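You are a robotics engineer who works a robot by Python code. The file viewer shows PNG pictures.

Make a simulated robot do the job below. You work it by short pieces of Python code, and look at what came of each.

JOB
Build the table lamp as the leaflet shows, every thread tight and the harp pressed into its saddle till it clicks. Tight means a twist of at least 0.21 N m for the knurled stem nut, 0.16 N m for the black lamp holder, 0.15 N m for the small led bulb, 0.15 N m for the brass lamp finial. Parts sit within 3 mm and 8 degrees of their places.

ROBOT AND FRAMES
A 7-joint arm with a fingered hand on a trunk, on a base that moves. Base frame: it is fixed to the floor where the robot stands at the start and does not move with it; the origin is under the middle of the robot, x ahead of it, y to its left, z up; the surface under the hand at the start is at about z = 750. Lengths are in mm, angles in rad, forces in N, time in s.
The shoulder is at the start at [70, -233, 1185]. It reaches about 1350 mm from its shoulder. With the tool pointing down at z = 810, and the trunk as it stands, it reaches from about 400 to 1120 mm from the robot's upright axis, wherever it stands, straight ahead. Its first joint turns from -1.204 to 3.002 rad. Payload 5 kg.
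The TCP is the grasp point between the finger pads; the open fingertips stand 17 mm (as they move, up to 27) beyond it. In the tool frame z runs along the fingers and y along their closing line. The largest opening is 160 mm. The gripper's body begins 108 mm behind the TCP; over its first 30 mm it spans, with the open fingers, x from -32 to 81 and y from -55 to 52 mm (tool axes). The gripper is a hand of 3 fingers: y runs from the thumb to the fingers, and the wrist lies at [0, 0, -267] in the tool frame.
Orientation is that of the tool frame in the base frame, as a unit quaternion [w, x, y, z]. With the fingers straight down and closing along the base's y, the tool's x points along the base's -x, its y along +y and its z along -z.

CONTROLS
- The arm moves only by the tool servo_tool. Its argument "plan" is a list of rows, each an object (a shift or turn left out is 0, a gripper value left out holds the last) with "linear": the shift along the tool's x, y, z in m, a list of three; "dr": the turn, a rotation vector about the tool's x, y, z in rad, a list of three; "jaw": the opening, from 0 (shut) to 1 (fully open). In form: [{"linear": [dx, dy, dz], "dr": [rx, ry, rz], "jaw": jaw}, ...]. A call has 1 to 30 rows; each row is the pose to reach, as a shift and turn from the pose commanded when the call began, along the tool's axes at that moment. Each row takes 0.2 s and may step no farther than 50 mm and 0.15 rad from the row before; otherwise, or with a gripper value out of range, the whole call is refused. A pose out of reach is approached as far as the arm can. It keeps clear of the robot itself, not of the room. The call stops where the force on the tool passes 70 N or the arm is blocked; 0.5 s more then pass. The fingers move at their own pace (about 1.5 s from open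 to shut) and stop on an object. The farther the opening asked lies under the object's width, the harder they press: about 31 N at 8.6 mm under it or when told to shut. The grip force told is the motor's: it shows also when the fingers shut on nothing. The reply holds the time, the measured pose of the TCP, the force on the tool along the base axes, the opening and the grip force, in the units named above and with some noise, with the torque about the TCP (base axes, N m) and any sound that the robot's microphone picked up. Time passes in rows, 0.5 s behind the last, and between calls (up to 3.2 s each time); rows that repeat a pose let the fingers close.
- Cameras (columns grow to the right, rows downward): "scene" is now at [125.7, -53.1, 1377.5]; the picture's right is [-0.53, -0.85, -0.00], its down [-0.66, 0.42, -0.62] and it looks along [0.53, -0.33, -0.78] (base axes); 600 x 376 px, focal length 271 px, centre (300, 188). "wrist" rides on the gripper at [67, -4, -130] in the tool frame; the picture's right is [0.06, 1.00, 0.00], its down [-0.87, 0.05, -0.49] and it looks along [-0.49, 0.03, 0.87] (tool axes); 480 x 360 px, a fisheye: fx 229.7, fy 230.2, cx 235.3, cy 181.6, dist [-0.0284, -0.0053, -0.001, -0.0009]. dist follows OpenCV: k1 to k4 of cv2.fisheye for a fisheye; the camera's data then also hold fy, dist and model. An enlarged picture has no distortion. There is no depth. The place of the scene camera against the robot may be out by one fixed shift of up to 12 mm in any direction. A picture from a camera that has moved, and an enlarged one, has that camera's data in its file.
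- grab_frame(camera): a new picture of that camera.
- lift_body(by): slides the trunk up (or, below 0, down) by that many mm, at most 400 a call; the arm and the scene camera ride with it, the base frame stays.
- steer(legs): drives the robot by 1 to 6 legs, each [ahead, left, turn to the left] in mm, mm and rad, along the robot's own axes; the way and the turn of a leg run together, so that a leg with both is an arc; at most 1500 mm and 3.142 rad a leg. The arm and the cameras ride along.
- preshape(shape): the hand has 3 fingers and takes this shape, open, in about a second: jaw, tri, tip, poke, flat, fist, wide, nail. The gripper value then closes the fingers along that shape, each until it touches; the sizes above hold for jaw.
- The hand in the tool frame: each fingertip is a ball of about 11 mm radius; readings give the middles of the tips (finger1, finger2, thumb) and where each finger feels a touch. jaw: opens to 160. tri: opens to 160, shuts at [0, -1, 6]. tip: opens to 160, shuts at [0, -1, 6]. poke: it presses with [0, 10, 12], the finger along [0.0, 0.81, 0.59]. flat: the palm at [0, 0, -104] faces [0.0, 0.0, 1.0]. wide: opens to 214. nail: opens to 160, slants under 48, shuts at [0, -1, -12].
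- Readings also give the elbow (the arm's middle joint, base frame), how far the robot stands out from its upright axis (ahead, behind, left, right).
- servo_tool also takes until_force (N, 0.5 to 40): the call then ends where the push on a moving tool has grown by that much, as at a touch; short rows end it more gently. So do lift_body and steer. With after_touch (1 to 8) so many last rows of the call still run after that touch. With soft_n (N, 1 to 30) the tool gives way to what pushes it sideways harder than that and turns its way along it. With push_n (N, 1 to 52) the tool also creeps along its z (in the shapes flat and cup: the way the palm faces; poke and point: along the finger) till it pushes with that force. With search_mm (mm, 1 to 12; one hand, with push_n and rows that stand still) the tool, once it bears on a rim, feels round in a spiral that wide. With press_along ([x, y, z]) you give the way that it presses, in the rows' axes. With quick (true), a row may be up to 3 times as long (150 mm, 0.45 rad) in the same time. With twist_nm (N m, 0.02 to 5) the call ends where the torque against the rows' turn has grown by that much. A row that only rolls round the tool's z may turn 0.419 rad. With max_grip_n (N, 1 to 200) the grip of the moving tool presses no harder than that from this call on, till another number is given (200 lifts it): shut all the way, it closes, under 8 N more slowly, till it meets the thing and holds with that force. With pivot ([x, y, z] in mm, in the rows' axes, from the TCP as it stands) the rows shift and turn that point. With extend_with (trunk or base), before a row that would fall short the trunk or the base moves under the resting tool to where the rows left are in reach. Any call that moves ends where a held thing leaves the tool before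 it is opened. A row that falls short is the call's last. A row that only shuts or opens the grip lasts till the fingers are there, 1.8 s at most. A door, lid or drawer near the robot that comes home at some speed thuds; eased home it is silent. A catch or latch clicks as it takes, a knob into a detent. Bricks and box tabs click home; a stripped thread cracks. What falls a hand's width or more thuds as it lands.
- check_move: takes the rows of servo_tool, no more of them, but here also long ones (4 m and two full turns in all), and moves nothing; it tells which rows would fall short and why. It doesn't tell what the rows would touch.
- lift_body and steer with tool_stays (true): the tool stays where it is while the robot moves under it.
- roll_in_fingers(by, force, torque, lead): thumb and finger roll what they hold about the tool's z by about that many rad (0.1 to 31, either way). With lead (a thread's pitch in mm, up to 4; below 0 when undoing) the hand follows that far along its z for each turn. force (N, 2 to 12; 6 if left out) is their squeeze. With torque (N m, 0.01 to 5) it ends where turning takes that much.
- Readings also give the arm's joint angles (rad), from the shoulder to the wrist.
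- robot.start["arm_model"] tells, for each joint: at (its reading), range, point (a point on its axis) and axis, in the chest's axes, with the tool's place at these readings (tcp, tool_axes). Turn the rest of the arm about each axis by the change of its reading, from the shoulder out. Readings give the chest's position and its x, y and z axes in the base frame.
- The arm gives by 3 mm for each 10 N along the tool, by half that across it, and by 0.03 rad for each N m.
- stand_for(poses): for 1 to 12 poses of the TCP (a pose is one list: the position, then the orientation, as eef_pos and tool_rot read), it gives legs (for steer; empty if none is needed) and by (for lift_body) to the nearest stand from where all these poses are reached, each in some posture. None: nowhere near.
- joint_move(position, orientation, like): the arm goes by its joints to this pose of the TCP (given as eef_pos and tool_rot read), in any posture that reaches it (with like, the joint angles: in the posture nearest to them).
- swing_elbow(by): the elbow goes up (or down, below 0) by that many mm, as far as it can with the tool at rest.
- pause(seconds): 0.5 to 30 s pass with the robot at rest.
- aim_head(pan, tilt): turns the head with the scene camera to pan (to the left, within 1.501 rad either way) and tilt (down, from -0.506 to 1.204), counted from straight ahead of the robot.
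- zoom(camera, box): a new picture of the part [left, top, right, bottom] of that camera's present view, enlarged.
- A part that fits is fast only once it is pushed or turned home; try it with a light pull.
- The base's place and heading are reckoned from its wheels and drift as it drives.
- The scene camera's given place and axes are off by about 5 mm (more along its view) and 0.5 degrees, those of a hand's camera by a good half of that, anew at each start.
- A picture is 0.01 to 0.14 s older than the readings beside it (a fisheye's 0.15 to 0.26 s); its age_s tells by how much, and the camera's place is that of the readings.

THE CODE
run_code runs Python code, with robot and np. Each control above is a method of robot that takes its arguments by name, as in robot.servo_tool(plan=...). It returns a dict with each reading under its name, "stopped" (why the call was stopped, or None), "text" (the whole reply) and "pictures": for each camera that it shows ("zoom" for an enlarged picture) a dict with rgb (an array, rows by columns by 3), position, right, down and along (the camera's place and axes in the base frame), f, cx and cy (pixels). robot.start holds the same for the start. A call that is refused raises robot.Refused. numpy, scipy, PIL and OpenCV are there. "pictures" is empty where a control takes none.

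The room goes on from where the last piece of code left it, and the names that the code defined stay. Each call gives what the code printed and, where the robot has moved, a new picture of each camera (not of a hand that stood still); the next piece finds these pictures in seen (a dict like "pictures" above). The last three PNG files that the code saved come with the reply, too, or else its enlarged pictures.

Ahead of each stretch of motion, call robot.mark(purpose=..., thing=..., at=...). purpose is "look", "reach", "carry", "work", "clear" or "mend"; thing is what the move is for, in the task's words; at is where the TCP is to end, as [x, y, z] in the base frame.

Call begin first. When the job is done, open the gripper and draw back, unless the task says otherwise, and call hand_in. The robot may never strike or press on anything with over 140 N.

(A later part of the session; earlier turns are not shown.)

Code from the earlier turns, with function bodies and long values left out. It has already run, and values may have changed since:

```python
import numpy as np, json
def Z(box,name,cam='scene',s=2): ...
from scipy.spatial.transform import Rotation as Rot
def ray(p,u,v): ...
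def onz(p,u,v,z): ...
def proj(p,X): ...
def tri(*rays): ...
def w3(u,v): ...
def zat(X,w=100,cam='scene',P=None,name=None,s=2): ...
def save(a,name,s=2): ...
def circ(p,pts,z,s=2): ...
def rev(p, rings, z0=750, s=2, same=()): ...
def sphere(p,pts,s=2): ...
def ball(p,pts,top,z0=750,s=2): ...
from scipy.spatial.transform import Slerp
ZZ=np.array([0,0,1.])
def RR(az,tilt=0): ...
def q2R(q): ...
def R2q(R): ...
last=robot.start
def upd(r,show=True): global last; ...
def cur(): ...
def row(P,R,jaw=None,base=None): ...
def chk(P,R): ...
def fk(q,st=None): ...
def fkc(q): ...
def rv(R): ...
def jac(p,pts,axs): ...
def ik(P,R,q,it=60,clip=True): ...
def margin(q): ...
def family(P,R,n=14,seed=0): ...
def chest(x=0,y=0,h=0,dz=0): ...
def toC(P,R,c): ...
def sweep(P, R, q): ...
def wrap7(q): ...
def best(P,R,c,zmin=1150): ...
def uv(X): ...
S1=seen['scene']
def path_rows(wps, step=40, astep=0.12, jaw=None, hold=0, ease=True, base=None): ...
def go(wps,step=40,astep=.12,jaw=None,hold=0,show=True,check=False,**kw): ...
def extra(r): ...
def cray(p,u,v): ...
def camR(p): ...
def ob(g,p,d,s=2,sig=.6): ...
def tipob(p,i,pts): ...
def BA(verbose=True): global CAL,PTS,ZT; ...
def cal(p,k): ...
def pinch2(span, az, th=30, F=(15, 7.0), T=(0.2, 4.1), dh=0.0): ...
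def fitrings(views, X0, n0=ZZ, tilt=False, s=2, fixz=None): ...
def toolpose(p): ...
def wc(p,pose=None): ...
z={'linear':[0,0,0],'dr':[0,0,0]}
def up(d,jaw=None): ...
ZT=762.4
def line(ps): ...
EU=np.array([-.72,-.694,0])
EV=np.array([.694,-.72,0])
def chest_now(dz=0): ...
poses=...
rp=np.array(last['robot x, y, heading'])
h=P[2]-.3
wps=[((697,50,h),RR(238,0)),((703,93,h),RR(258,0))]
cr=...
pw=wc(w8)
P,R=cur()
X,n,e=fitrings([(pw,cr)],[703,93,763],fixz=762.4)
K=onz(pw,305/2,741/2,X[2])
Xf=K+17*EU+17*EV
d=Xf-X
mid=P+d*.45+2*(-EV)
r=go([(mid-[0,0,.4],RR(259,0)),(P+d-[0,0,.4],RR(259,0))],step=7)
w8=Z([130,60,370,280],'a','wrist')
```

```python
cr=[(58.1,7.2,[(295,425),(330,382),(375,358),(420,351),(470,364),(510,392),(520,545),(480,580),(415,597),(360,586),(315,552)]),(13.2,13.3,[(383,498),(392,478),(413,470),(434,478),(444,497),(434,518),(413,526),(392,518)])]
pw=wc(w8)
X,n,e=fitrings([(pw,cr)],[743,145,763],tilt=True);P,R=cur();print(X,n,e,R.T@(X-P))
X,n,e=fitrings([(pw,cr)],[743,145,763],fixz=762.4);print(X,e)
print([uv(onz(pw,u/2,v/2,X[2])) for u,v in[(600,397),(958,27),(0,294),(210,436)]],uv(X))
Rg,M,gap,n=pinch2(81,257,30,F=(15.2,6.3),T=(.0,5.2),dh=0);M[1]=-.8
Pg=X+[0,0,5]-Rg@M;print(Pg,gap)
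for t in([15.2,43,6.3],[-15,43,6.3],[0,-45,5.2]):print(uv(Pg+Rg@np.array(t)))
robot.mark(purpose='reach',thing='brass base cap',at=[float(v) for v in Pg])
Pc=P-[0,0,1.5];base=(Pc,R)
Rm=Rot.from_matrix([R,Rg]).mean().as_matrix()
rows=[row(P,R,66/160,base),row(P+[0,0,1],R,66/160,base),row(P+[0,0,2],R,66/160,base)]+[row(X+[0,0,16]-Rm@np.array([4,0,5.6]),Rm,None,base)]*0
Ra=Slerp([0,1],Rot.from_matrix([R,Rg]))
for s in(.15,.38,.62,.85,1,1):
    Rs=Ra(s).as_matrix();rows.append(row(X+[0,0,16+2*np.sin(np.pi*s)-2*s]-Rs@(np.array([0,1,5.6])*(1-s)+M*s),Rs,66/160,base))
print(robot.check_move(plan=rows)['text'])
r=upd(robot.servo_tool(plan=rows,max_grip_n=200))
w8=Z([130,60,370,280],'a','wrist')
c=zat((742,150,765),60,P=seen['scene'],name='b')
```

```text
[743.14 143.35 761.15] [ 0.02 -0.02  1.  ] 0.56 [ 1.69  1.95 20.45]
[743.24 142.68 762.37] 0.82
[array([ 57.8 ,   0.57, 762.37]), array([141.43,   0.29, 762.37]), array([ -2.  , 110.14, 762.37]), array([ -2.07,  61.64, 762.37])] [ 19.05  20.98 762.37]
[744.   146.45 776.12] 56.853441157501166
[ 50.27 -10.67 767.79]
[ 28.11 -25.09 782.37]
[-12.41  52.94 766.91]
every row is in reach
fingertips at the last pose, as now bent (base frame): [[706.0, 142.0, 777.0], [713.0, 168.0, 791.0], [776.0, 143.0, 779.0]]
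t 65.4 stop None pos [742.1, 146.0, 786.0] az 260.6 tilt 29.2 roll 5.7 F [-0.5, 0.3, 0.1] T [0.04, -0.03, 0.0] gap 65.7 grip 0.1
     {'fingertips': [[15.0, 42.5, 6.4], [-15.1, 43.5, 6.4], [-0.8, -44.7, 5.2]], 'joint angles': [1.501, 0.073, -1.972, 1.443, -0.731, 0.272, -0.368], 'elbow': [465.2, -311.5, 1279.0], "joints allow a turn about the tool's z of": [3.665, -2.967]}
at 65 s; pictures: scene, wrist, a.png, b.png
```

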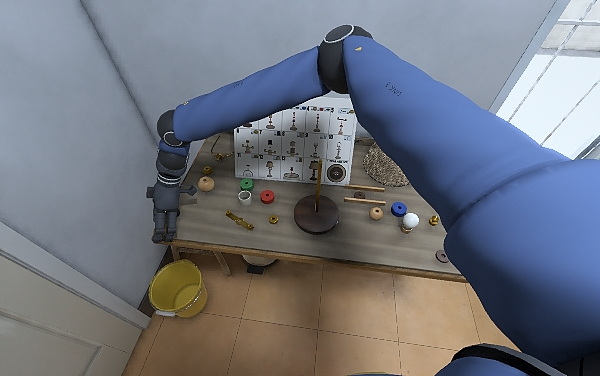

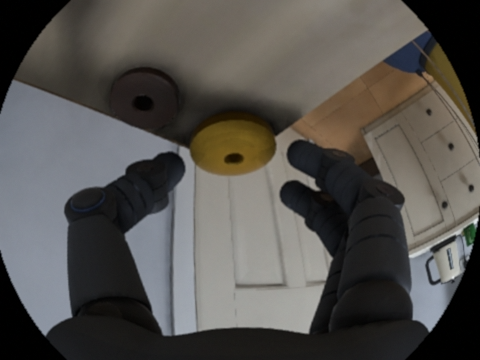

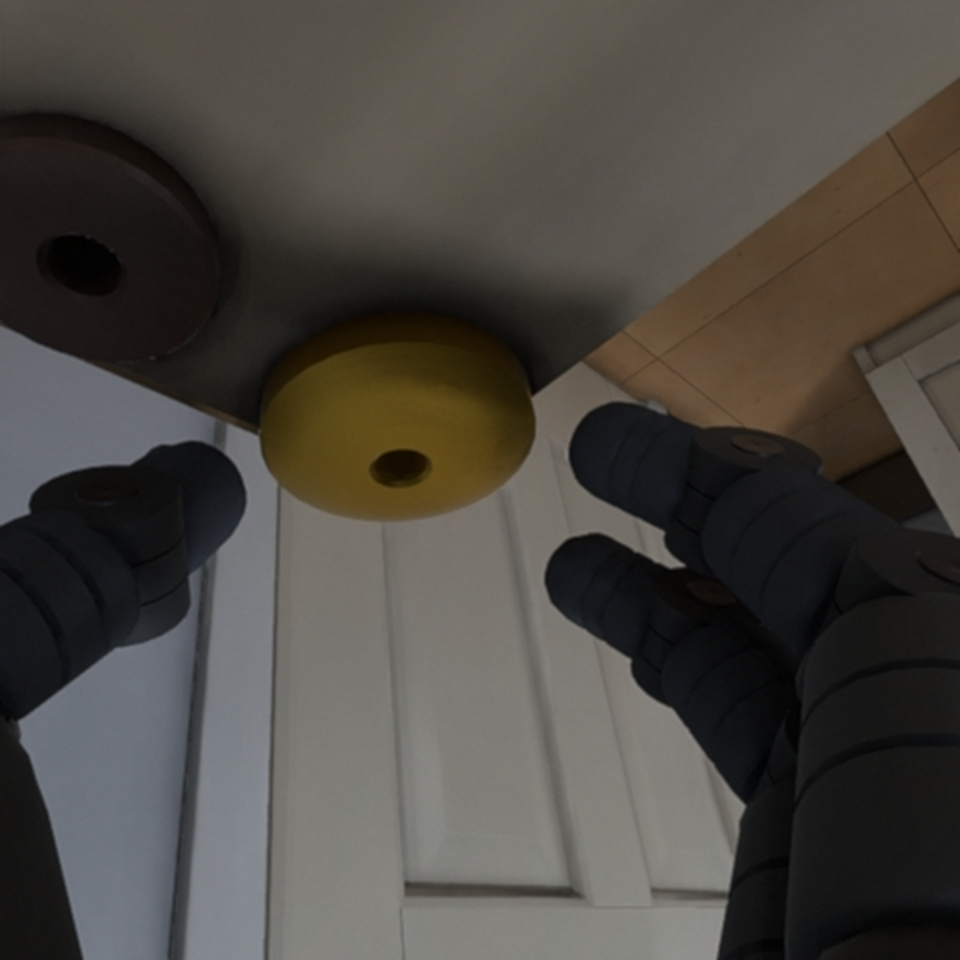

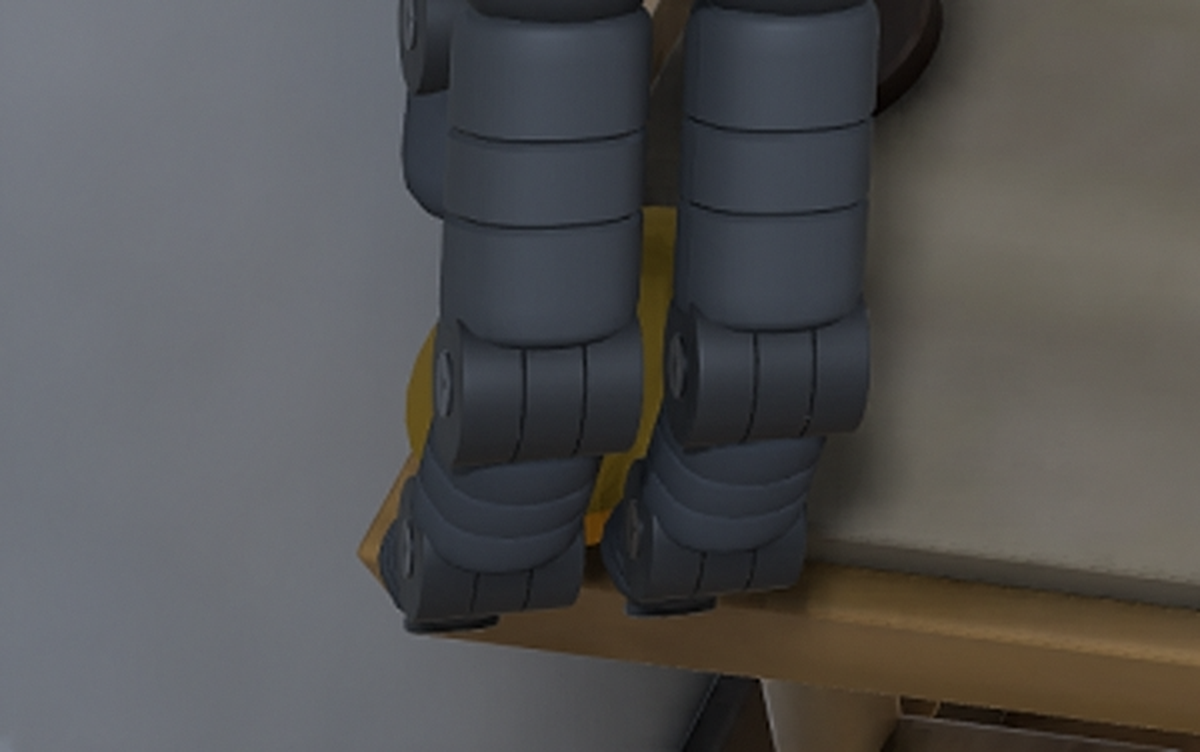

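```python
cr=[(58.1,0,[(275,365),(315,332),(360,316),(405,311),(450,317),(490,334),(520,365)]),(58.1,7.2,[(259,438),(272,398),(310,365),(355,346),(405,341),(455,347),(500,368),(528,400),(536,428),(518,468),(480,497),(435,516),(390,521),(335,513),(285,488)]),(13.2,13.3,[(370,470),(380,455),(401,449),(422,454),(432,467),(422,482),(400,488),(379,483)])]
pw=wc(w8)
X,n_,e=fitrings([(pw,cr)],[743,145,763]);P,R=cur();print(X,e,R.T@(X-P))
E=[uv(onz(pw,u/2,v/2,X[2])) for u,v in[(540,390),(958,78),(100,366),(255,425)]];print(E,uv(X))
Pg=X+[0,0,8.7]-Rg@M;print(Pg-P)
for t in([15.2,38.5,6.3],[0,-40.5,5.2]):print(uv(Pg+Rg@np.array(t)))
rows=[row((P+Pg)/2,Rg),row(Pg,Rg),row(Pg,Rg),row(Pg,Rg,48/160),row(Pg,Rg,48/160),row(Pg,Rg,48/160)]
r=upd(robot.servo_tool(plan=rows,max_grip_n=20));extra(r)
w8=Z([130,60,370,280],'a','wrist')
```

```text
[742.01 140.78 763.24] 0.59 [15.51 -3.   17.2 ]
[array([ 45.79,   2.51, 763.24]), array([123.19,   2.66, 763.24]), array([  0.71,  77.04, 763.24]), array([  2.35,  44.91, 763.24])] [ 21.25  21.48 763.24]
[ 0.67 -1.44 -5.31]
[ 49.82  -6.56 771.89]
[ -7.55  49.84 771.94]
t 67.7 stop None pos [743.4, 144.5, 780.1] az 260.1 tilt 29.5 roll 6.1 F [-0.8, 0.3, 1.3] T [0.0, -0.01, 0.02] gap 48.7 grip 1.5
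     {'mean force': [0.05, -0.16, 0.41], 'fingertips': [[14.6, 37.8, 7.5], [-14.9, 32.7, 6.3], [0.0, -36.7, 5.2]], 'touch': [[12.4, 29.9, 8.5], None, [2.6, -27.4, 7.7]], 'joint angles': [1.492, 0.077, -1.972, 1.433, -0.728, 0.279, -0.37], 'elbow': [467.2, -311.7, 1273.0], "joints allow a turn about the tool's z of": [3.665, -2.967]}
['mean force: [0.05, -0.16, 0.41]', 'touch: [[12.4, 29.9, 8.5], -, [2.6, -27.4, 7.7]]', "joints allow a turn about the tool's z of: [3.665, -2.967]"]
at 68 s; pictures: scene, wrist, a.png
```

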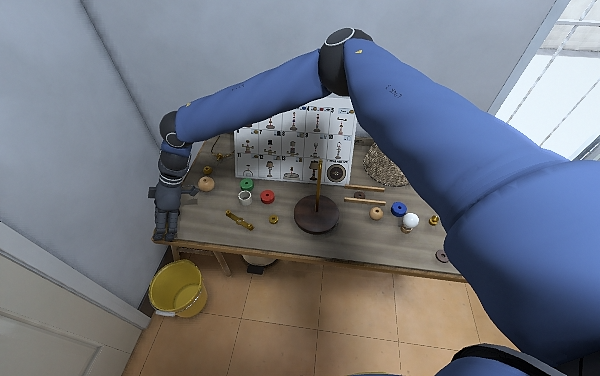

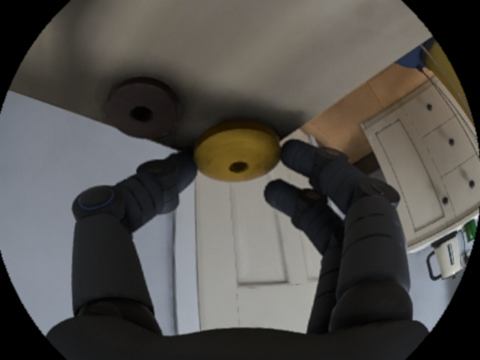

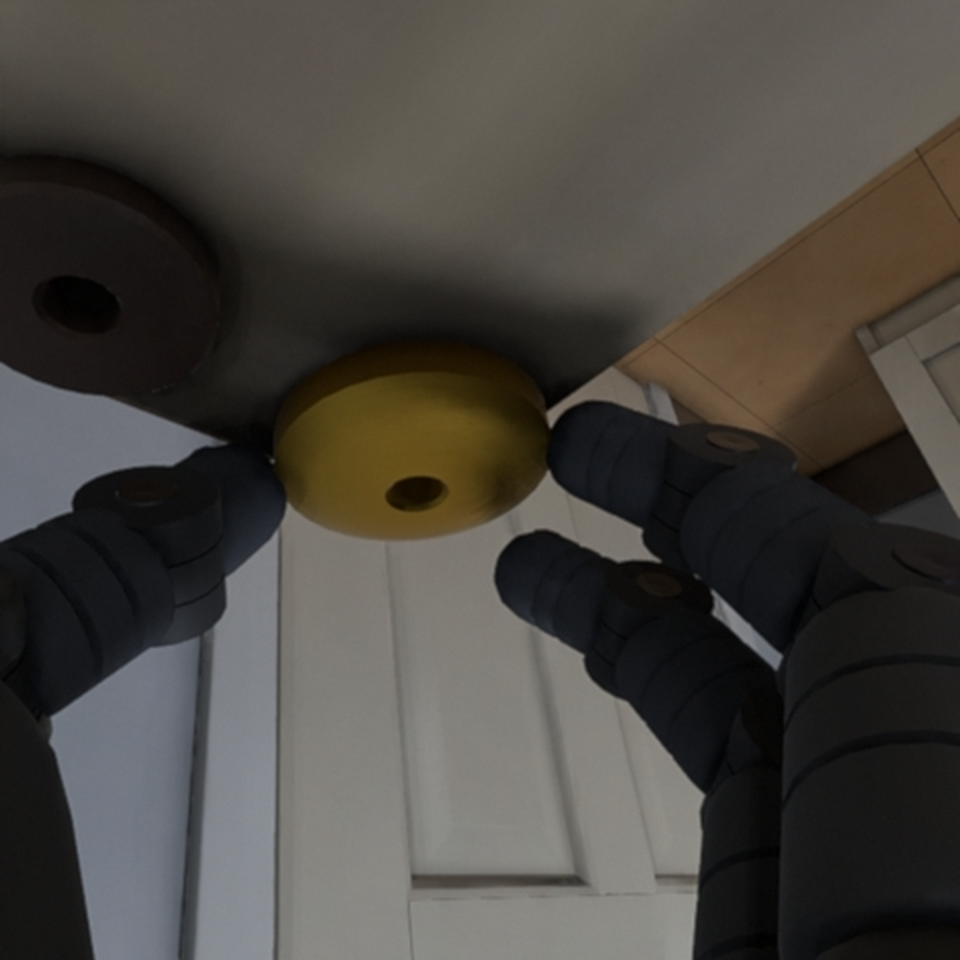

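```python
r=upd(robot.servo_tool(plan=[dict(z,jaw=38/160),dict(z,jaw=38/160),dict(z,jaw=38/160)]));extra(r)
w8=Z([130,60,370,280],'a','wrist')
```

```text
t 68.6 stop None pos [743.7, 144.4, 779.9] az 260.1 tilt 29.4 roll 6.3 F [0.4, 0.3, 1.4] T [-0.03, 0.04, 0.01] gap 44.4 grip 20.2
     {'mean force': [0.08, 0.02, 1.08], 'fingertips': [[14.8, 39.2, 7.1], [-15.2, 19.1, 2.2], [-0.2, -33.7, 4.4]], 'touch': [[13.9, 32.5, 8.0], [-9.2, 15.1, 15.6], [1.4, -25.3, 7.1]], 'joint angles': [1.492, 0.077, -1.972, 1.433, -0.728, 0.279, -0.37], 'elbow': [467.2, -311.7, 1273.0], "joints allow a turn about the tool's z of": [3.665, -2.967]}
['mean force: [0.08, 0.02, 1.08]', 'touch: [[13.9, 32.5, 8.0], [-9.2, 15.1, 15.6], [1.4, -25.3, 7.1]]', "joints allow a turn about the tool's z of: [3.665, -2.967]"]
at 69 s; pictures: scene, wrist, a.png
```

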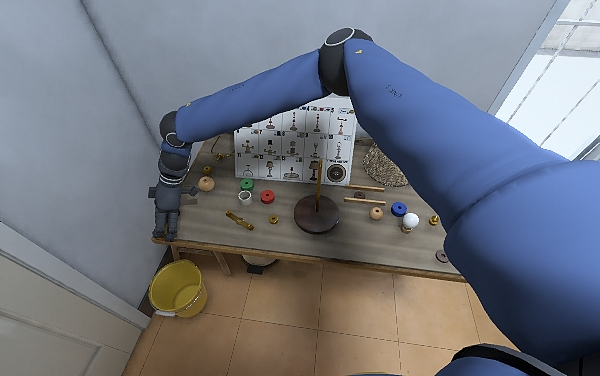

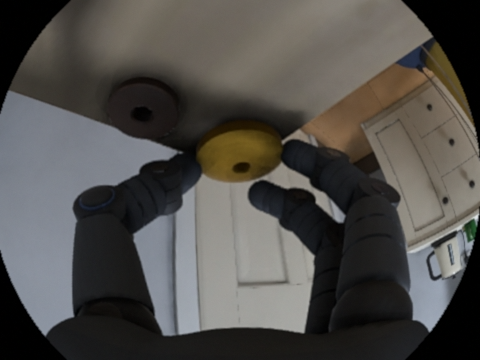

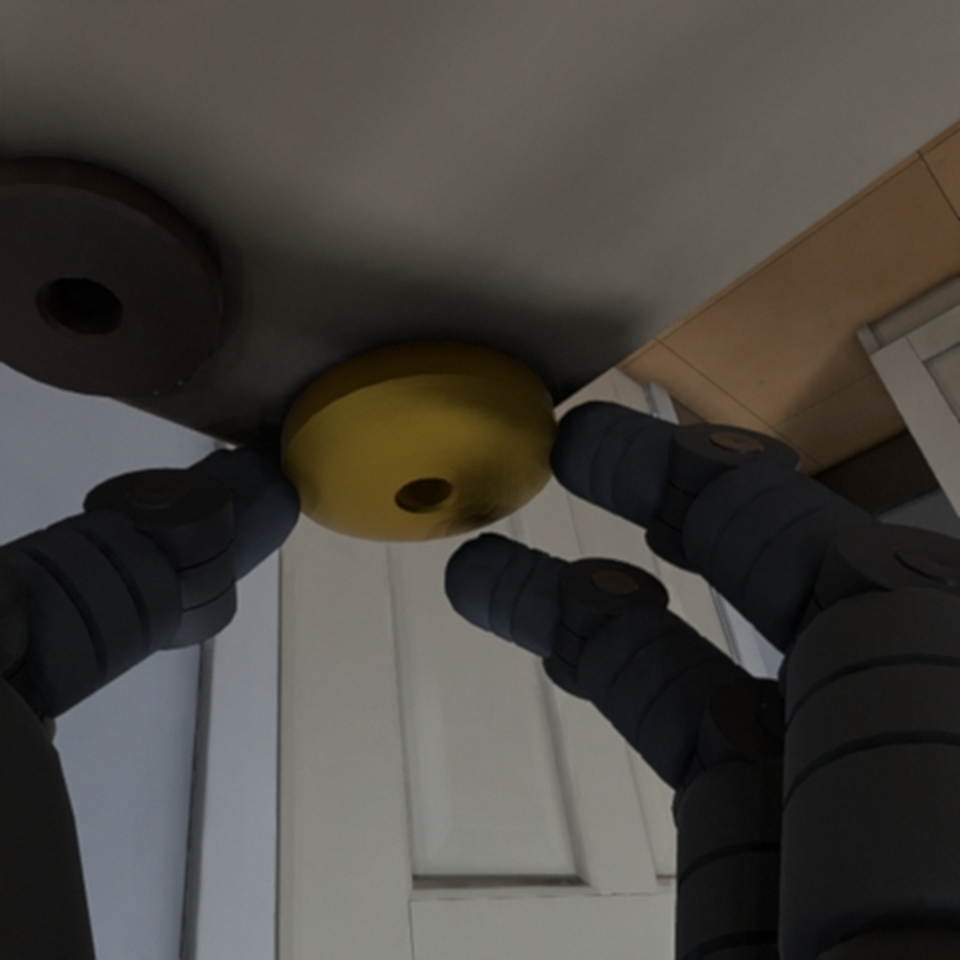

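```python
robot.mark(purpose='carry',thing='brass base cap',at=[484,-280,1050])
P,R=cur()
rows=[row(P+[0,0,3],R),row(P+[0,-1,8],R),row(P+[-3,-8,13],R),row(P+[-8,-20,16],R)]+[row(P+[-10,-26,17],R)]*4
r=upd(robot.servo_tool(plan=rows));extra(r)
w8=Z([170,100,310,220],'a','wrist')
c=zat(P,60,P=seen['scene'],name='b')
```

```text
t 70.3 stop None pos [732.6, 119.5, 797.9] az 260.1 tilt 29.4 roll 6.2 F [0.3, 0.2, -1.2] T [-0.03, 0.0, 0.0] gap 43.9 grip 19.8
     {'mean force': [-0.06, 0.4, -0.43], 'fingertips': [[14.8, 39.2, 7.1], [-14.6, 18.3, 3.6], [0.2, -33.1, 4.5]], 'touch': [[14.3, 31.4, 9.3], None, [1.9, -25.1, 6.7]], 'joint angles': [1.522, 0.126, -1.977, 1.491, -0.724, 0.283, -0.363], 'elbow': [452.9, -334.0, 1290.2], "joints allow a turn about the tool's z of": [3.665, -2.967]}
['mean force: [-0.06, 0.4, -0.43]', 'touch: [[14.3, 31.4, 9.3], -, [1.9, -25.1, 6.7]]', "joints allow a turn about the tool's z of: [3.665, -2.967]"]
at 70 s; pictures: scene, wrist, a.png, b.png
```

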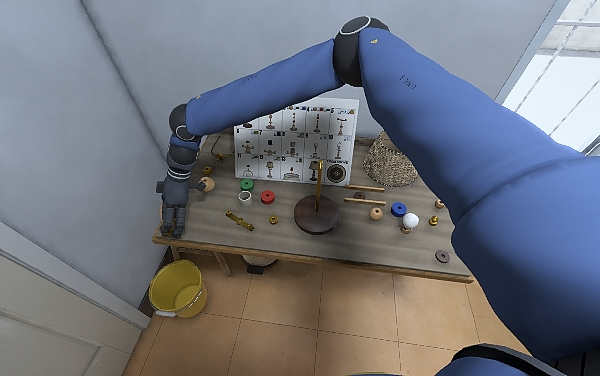

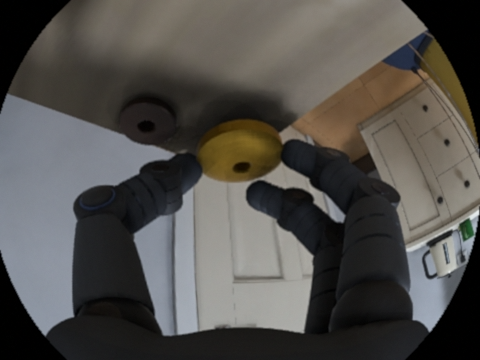

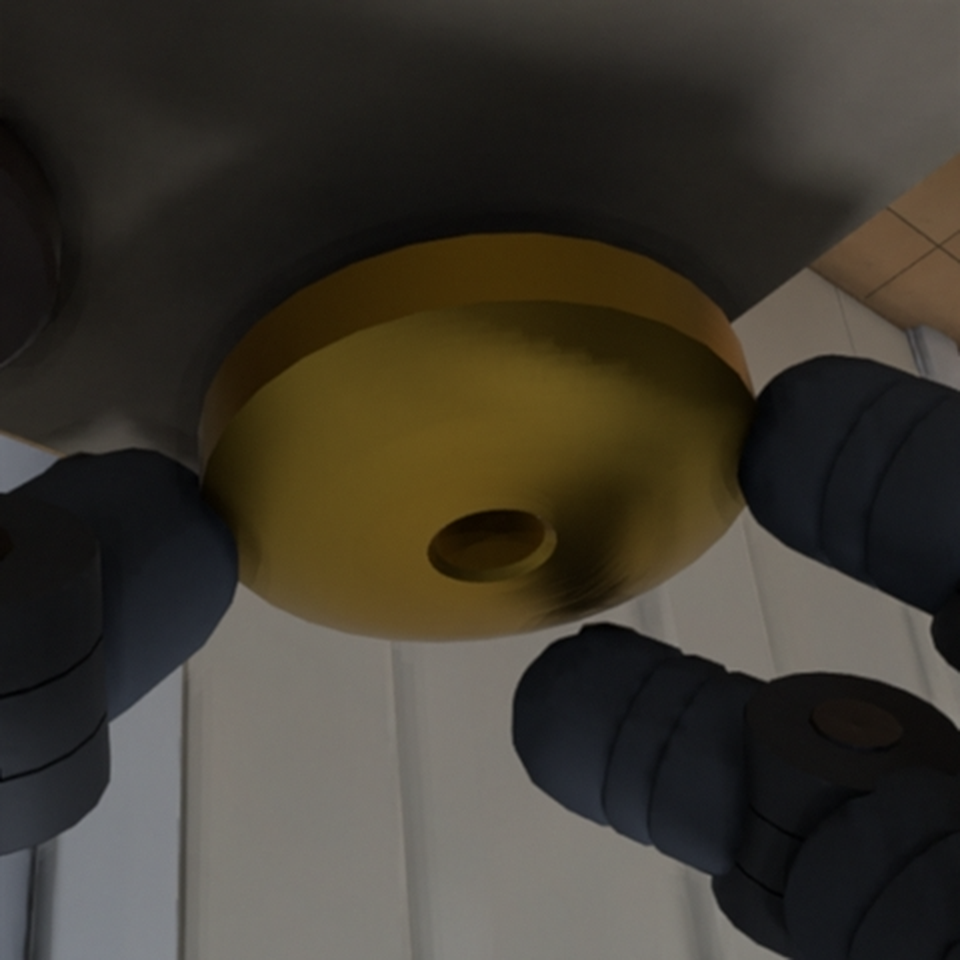

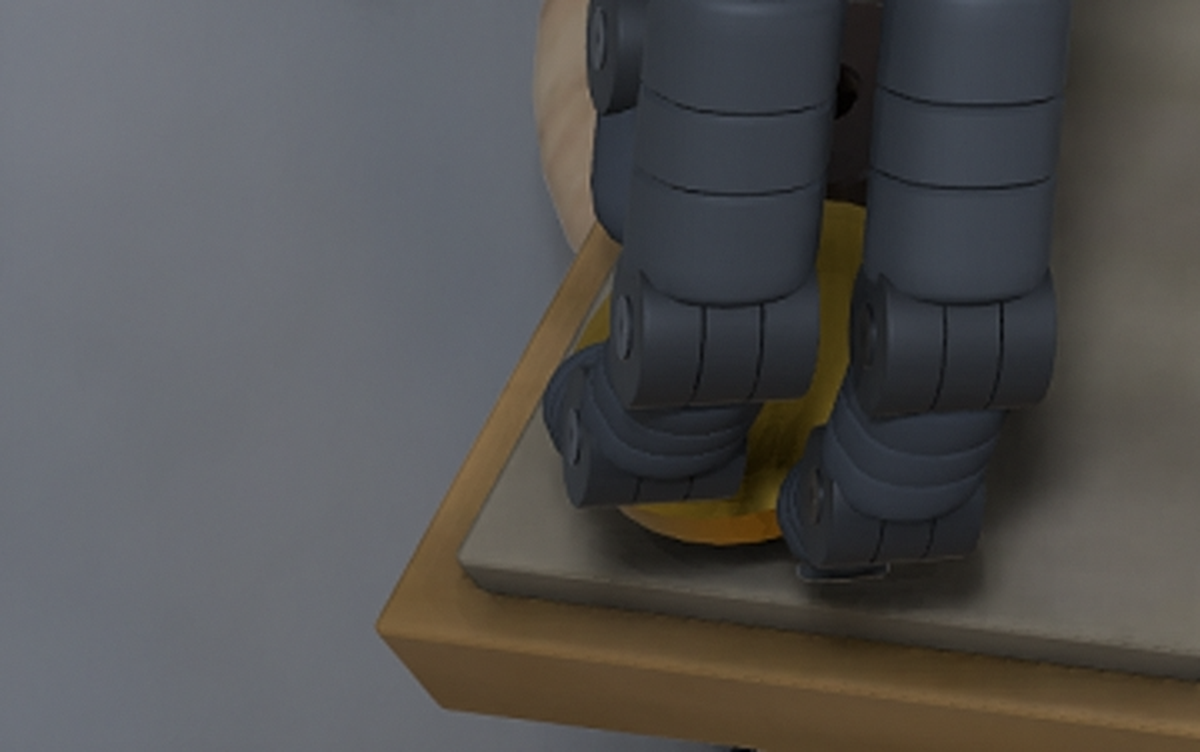

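```python
cr=[(58.1,0,[(210,385),(250,328),(300,290),(355,262),(420,242),(480,234),(540,234),(600,243),(670,272),(722,315)]),(58.1,7.2,[(215,450),(250,403),(300,365),(360,333),(420,311),(480,302),(540,300),(600,307),(670,327),(730,365)]),(13.2,13.3,[(427,555),(440,529),(470,513),(505,508),(540,515),(557,537),(545,561),(515,578),(480,583),(445,576)])]
P,R=cur()
X,n_,e=fitrings([(wc(w8),cr)],P+[0,0,-18],tilt=True);print(X,n_,e)
HX,HN=R.T@(X-P),R.T@n_;print('in hand',HX,HN,'stem at palm',HX+HN*(-104-HX[2])/HN[2])
def levelR(n,az):
    a=np.array([1.,0,0]);a=a-(a@n)*n;a/=np.linalg.norm(a)
    A=np.array([np.cos(np.radians(az)),np.sin(np.radians(az)),0])
    return np.stack([A,np.cross(ZZ,A),ZZ],1)@np.stack([a,np.cross(n,a),n],0)
BA(False);print(PTS['top'],PTS['foot'],ZT);ZT=762.4
ST=np.array([483.3,-280,1019.])
Rs=levelR(HN,225);Pt=ST+[0,0,28]-Rs@HX
print(Pt)
r=go([((700,65,880),levelR(HN,252)),((600,-90,1035),levelR(HN,238)),(Pt,Rs)],step=40,hold=1,check=True)
w8=Z([170,60,310,220],'a','wrist')
c=zat(ST+[0,0,20],60,P=seen['scene'],name='b')
```

```text
[728.02 115.82 781.38] [-0.04  0.02  1.  ] 0.51
in hand [12.11  2.07 12.51] [-0.49  0.15 -0.86] stem at palm [ -55.03   22.09 -104.  ]
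[ 483.47 -279.98 1019.53] [ 482.81 -280.05  788.23] 762.884104959797
[ 489.5  -279.68 1063.4 ]
t 73.9 stop stopped in row 16: the held thing left the tool; the commanded pose is now the measured one pos [505.9, -256.4, 1063.1] az 231.2 tilt 30.0 roll 8.4 F [0.1, 0.2, 0.2] T [-0.07, 0.03, -0.05] gap 36.7 grip 0.0
     {'fingertips': [[15.3, 28.4, 6.4], [-15.4, 29.2, 5.9], [-0.2, -30.6, 5.4]], 'joint angles': [1.88, 1.035, -1.855, 2.147, -0.963, 0.337, -0.065], 'elbow': [44.6, -625.8, 1414.0], "joints allow a turn about the tool's z of": [2.967, -2.967], 'heard': 'thud', 'stopped in row 16': 'the held thing left the tool; the commanded pose is now the measured one'}
at 75 s; pictures: scene, wrist, a.png, b.png
```

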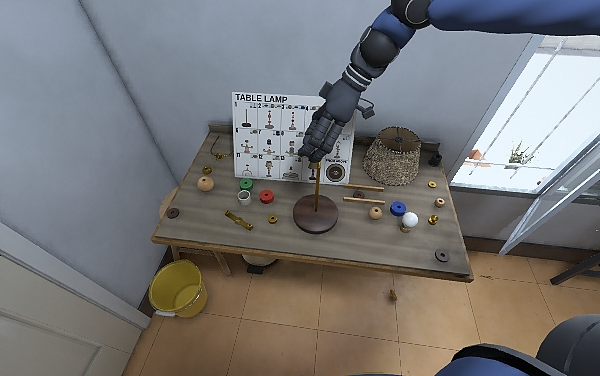

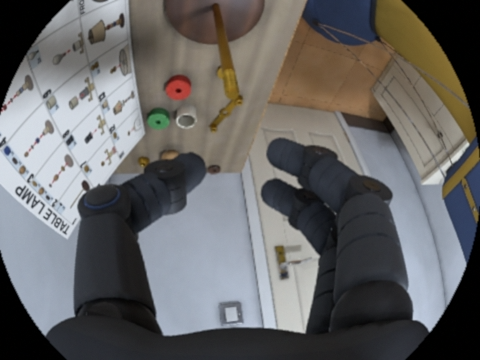

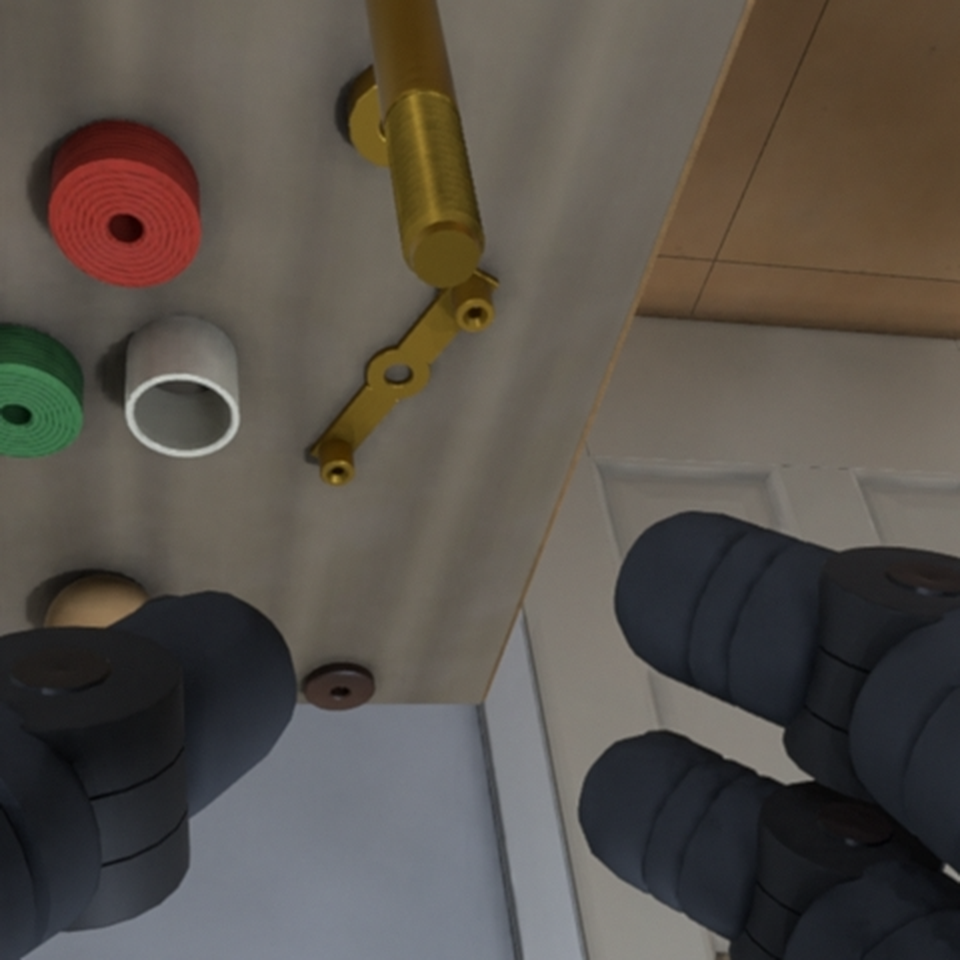

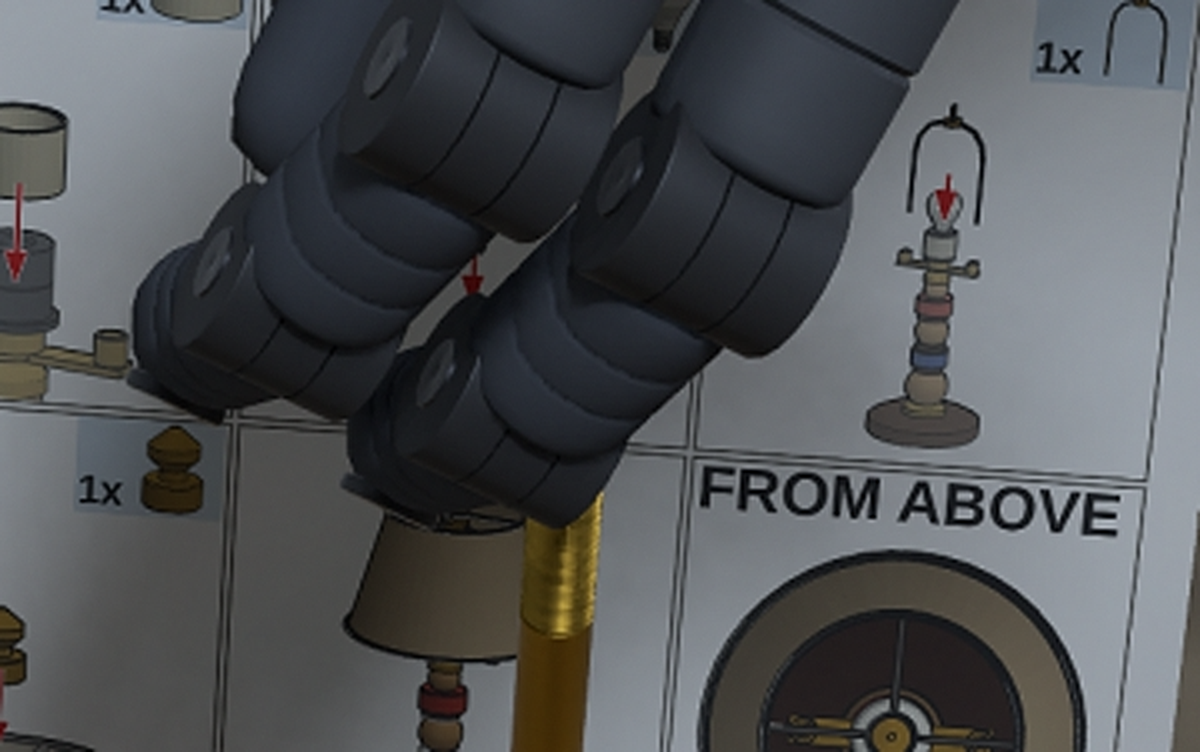

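```python
print(r['text'])
g=robot.grab_frame(camera='scene');G=g['pictures']['scene'];save(G['rgb'],'a',2)
c=Z([345,265,445,328],'b')
c2=Z([140,150,480,300],'c')
```

```text
clock: 73.9
eef_pos: [505.9, -256.4, 1063.1]
tool_rot: [0.202, -0.399, 0.877, 0.175]
force: [0.1, 0.2, 0.2]
wrist_torque: [-0.07, 0.03, -0.05]
finger_gap: 36.7
gripper_force: 0.0
shape: jaw
fingertips: [[15.3, 28.4, 6.4], [-15.4, 29.2, 5.9], [-0.2, -30.6, 5.4]]
joint angles: [1.88, 1.035, -1.855, 2.147, -0.963, 0.337, -0.065]
elbow: [44.6, -625.8, 1414.0]
joints allow a turn about the tool's z of: [2.967, -2.967]
trunk travel left (down, up): [-719.0, 221.0]
robot x, y, heading: [-7.3, 166.0, -0.43]
stands out: [726.0, 280.0, 280.0, 791.0]
chest position: [-6.9, 159.1, 1328.5]
chest axes: [[0.9114, -0.4115, -0.0048], [0.4115, 0.9114, 0.0037], [0.0029, -0.0053, 1.0]]
head pan, tilt: [-0.248, 0.869]
heard: thud
stopped in row 16: the held thing left the tool; the commanded pose is now the measured one
at 80 s; pictures: a.png, b.png, c.png
```

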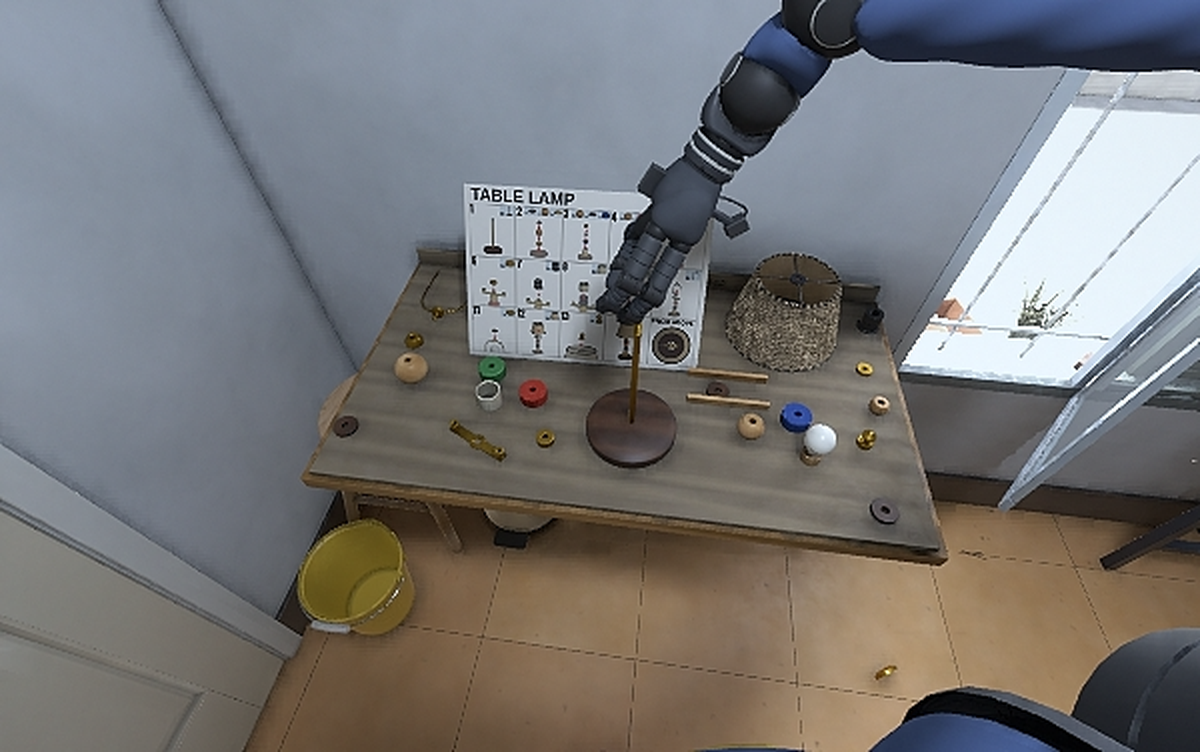

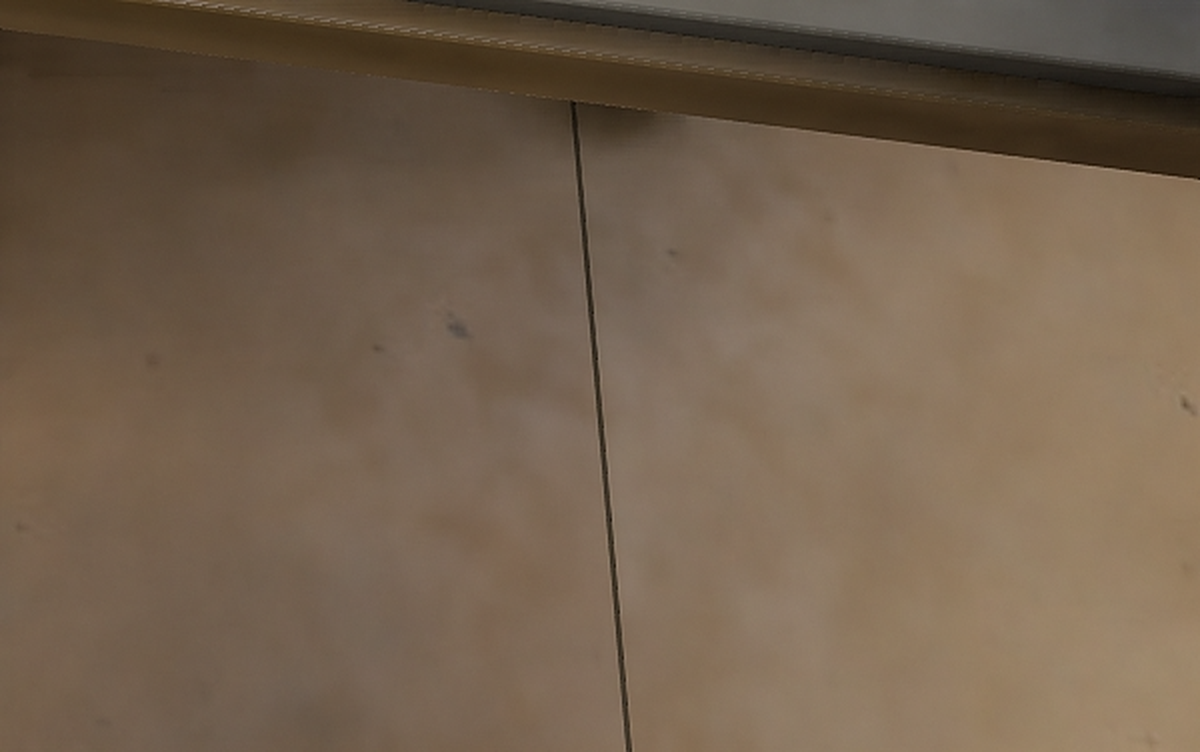

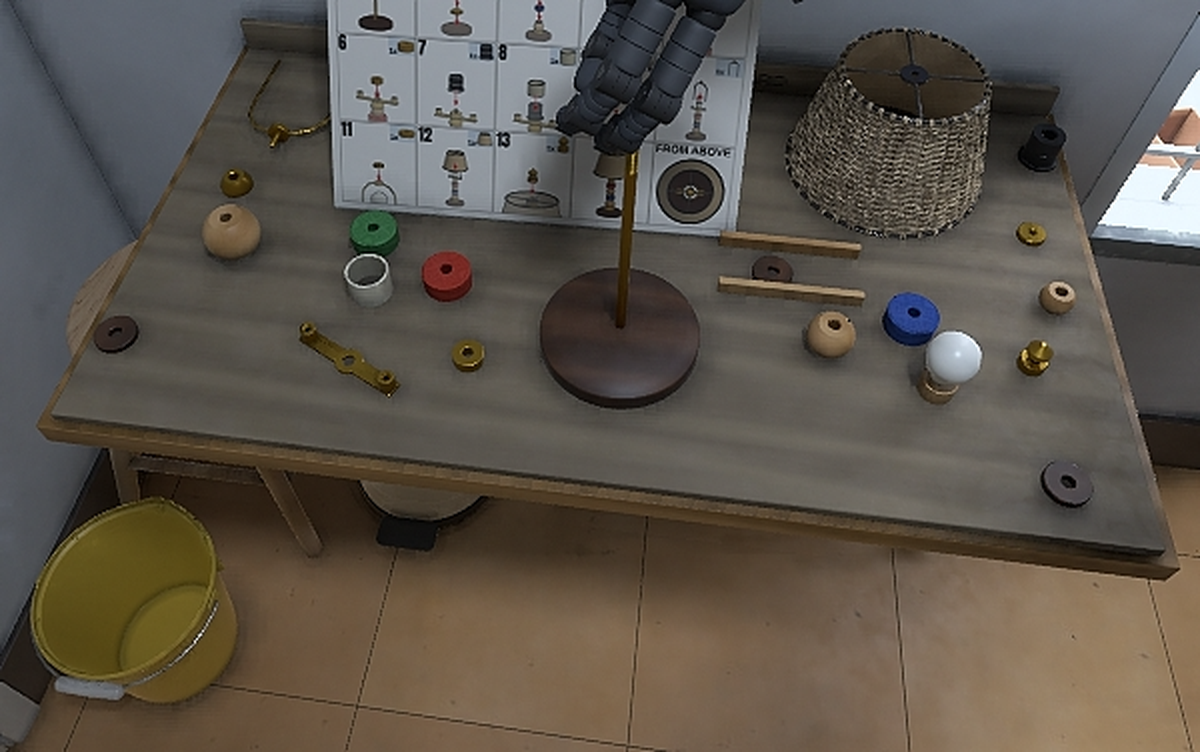

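```python
print(onz(cal(seen['scene'],'s'),393,295,29),onz(cal(G,'s'),443,336,29))
for i in range(1):
    g=robot.grab_frame(camera='scene');G=g['pictures']['scene'];save(G['rgb'],'a',2)
c=Z([380,270,550,376],'b')
```

```text
[ 187.94 -615.47   29.  ] [ -92.45 -651.04   29.  ]
at 84 s; pictures: a.png, b.png
```

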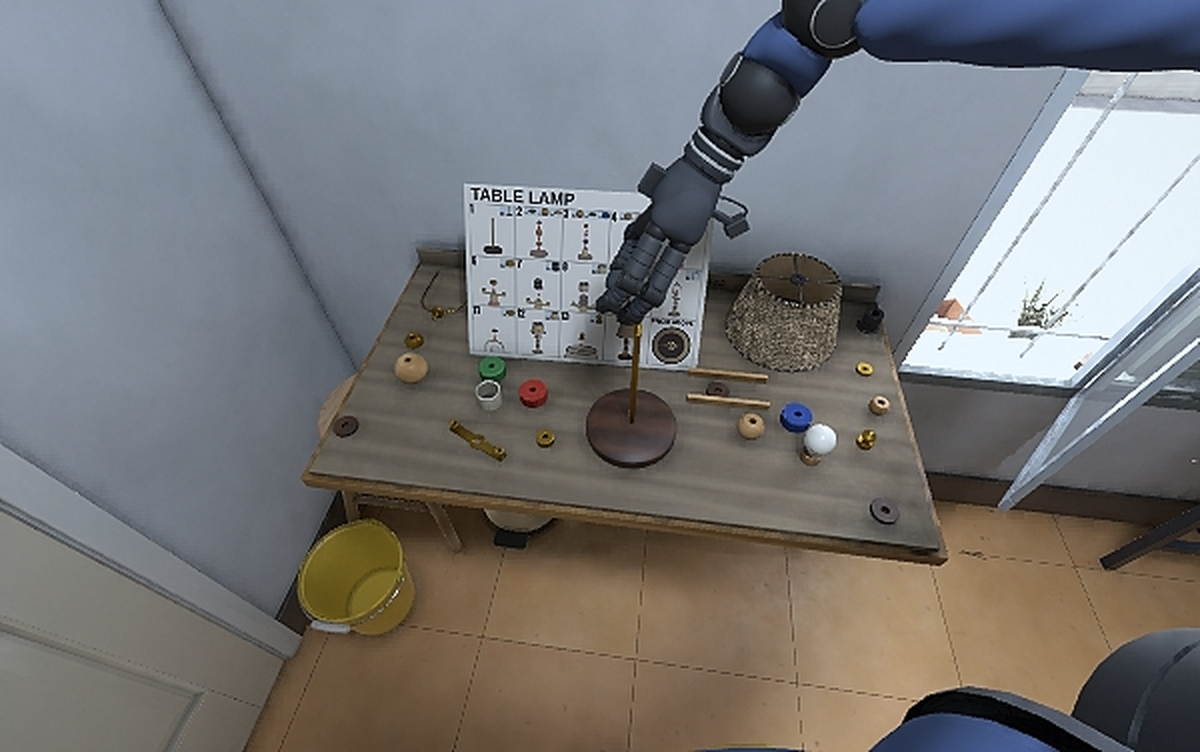

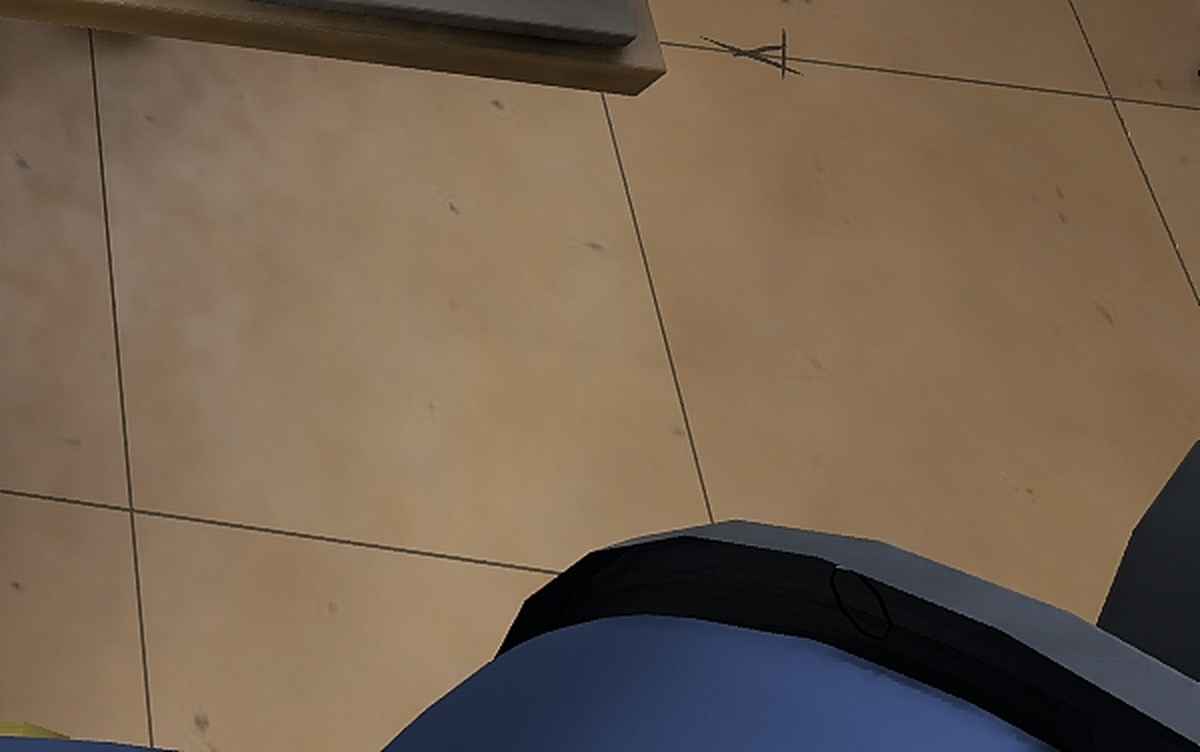

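```python
robot.mark(purpose='mend',thing='brass base cap (find it on the floor)',at=[506,-256,1063])
r=upd(robot.aim_head(pan=-1.2,tilt=0.8),False);extra(r)
g=robot.grab_frame(camera='scene');G=g['pictures']['scene'];save(G['rgb'],'a',2)
```

```text
[]
at 86 s; pictures: scene, wrist, a.png
```

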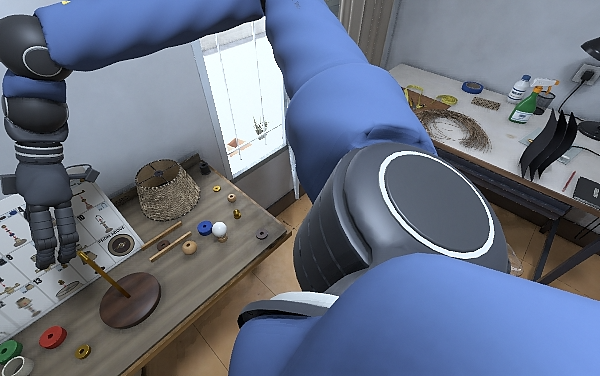

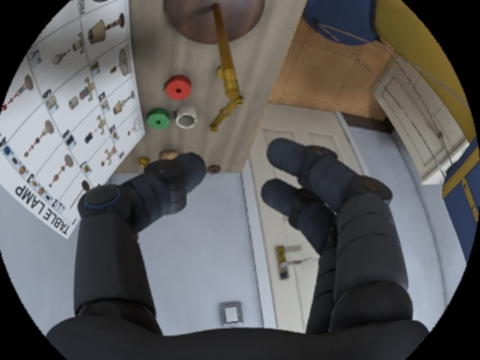

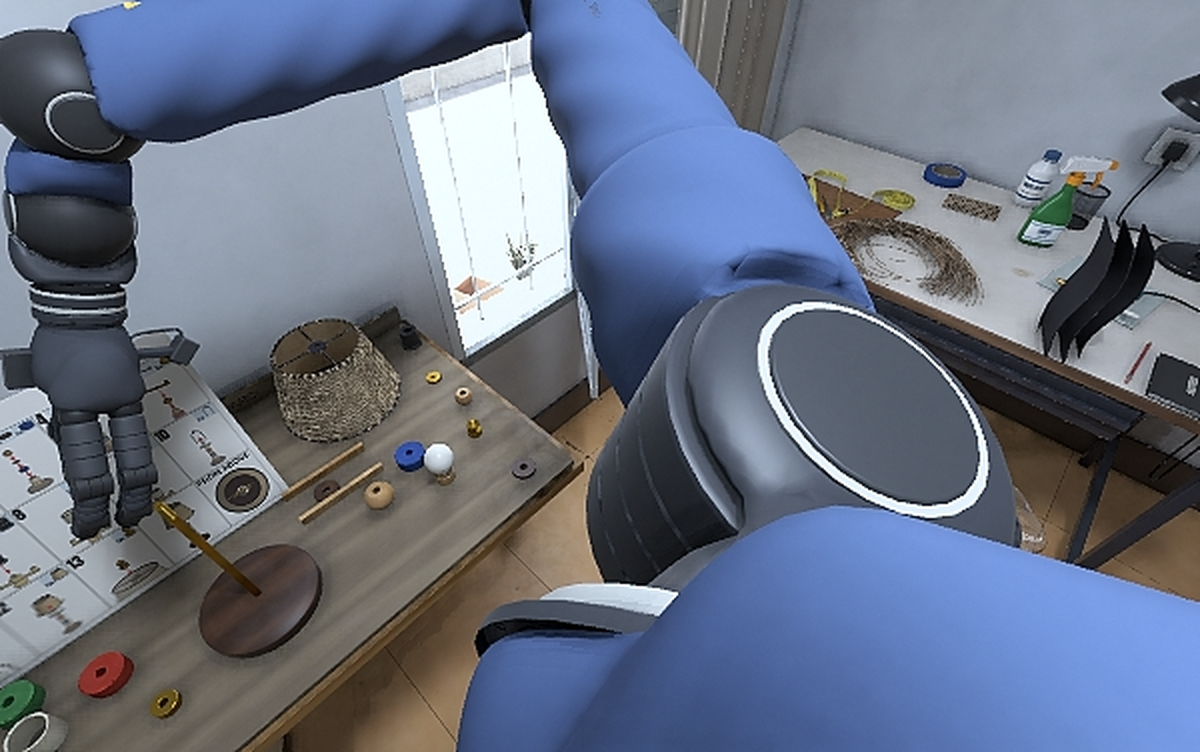

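```python
print({k:v for k,v in G.items() if k!='rgb'})
for a in[(870,285),(1200,420),(800,130),(1200,255)]:
    X=onz(G,a[0]/2,a[1]/2,750);print(a,X,uv(X))
for a in[(1065,570),(1085,462)]:
    X=onz(G,a[0]/2,a[1]/2,0);print(a,X,uv(X))
X=onz(S1,551,284,0);print('leg',X,uv(X))
print('robot',uv(np.array([-7,166,0.])),'cap last',uv(np.array([-92,-651,0.])))
```

```text
{'position': array([  32.7,   44.9, 1529.5]), 'right': array([-1.  ,  0.05,  0.  ]), 'down': array([ 0.04,  0.72, -0.69]), 'along': array([-0.04, -0.69, -0.72]), 'f': 271.3, 'cx': 300.0, 'cy': 188.0, 'age_s': 0.054}
(870, 285) [-664.26 -966.47  750.  ] [1802.2  -157.25  750.  ]
(1200, 420) [-1111.19  -530.95   750.  ] [1821.74 -780.99  750.  ]
(800, 130) [ -775.69 -1862.84   750.  ] [2504.51  410.81  750.  ]
(1200, 255) [-1551.97 -1047.02   750.  ] [2497.25 -715.32  750.  ]
(1065, 570) [-1358.54  -567.2      0.  ] [2024.99 -926.54    0.  ]
(1085, 462) [-1670.84  -929.58     0.  ] [2501.33 -882.37    0.  ]
leg [ -329.06 -1375.77     0.  ] [1844.91  370.08    0.  ]
robot [ 543.04 -516.48    0.  ] cap last [1171.24   12.77    0.  ]
at 86 s; pictures: none, as the robot has not moved
```

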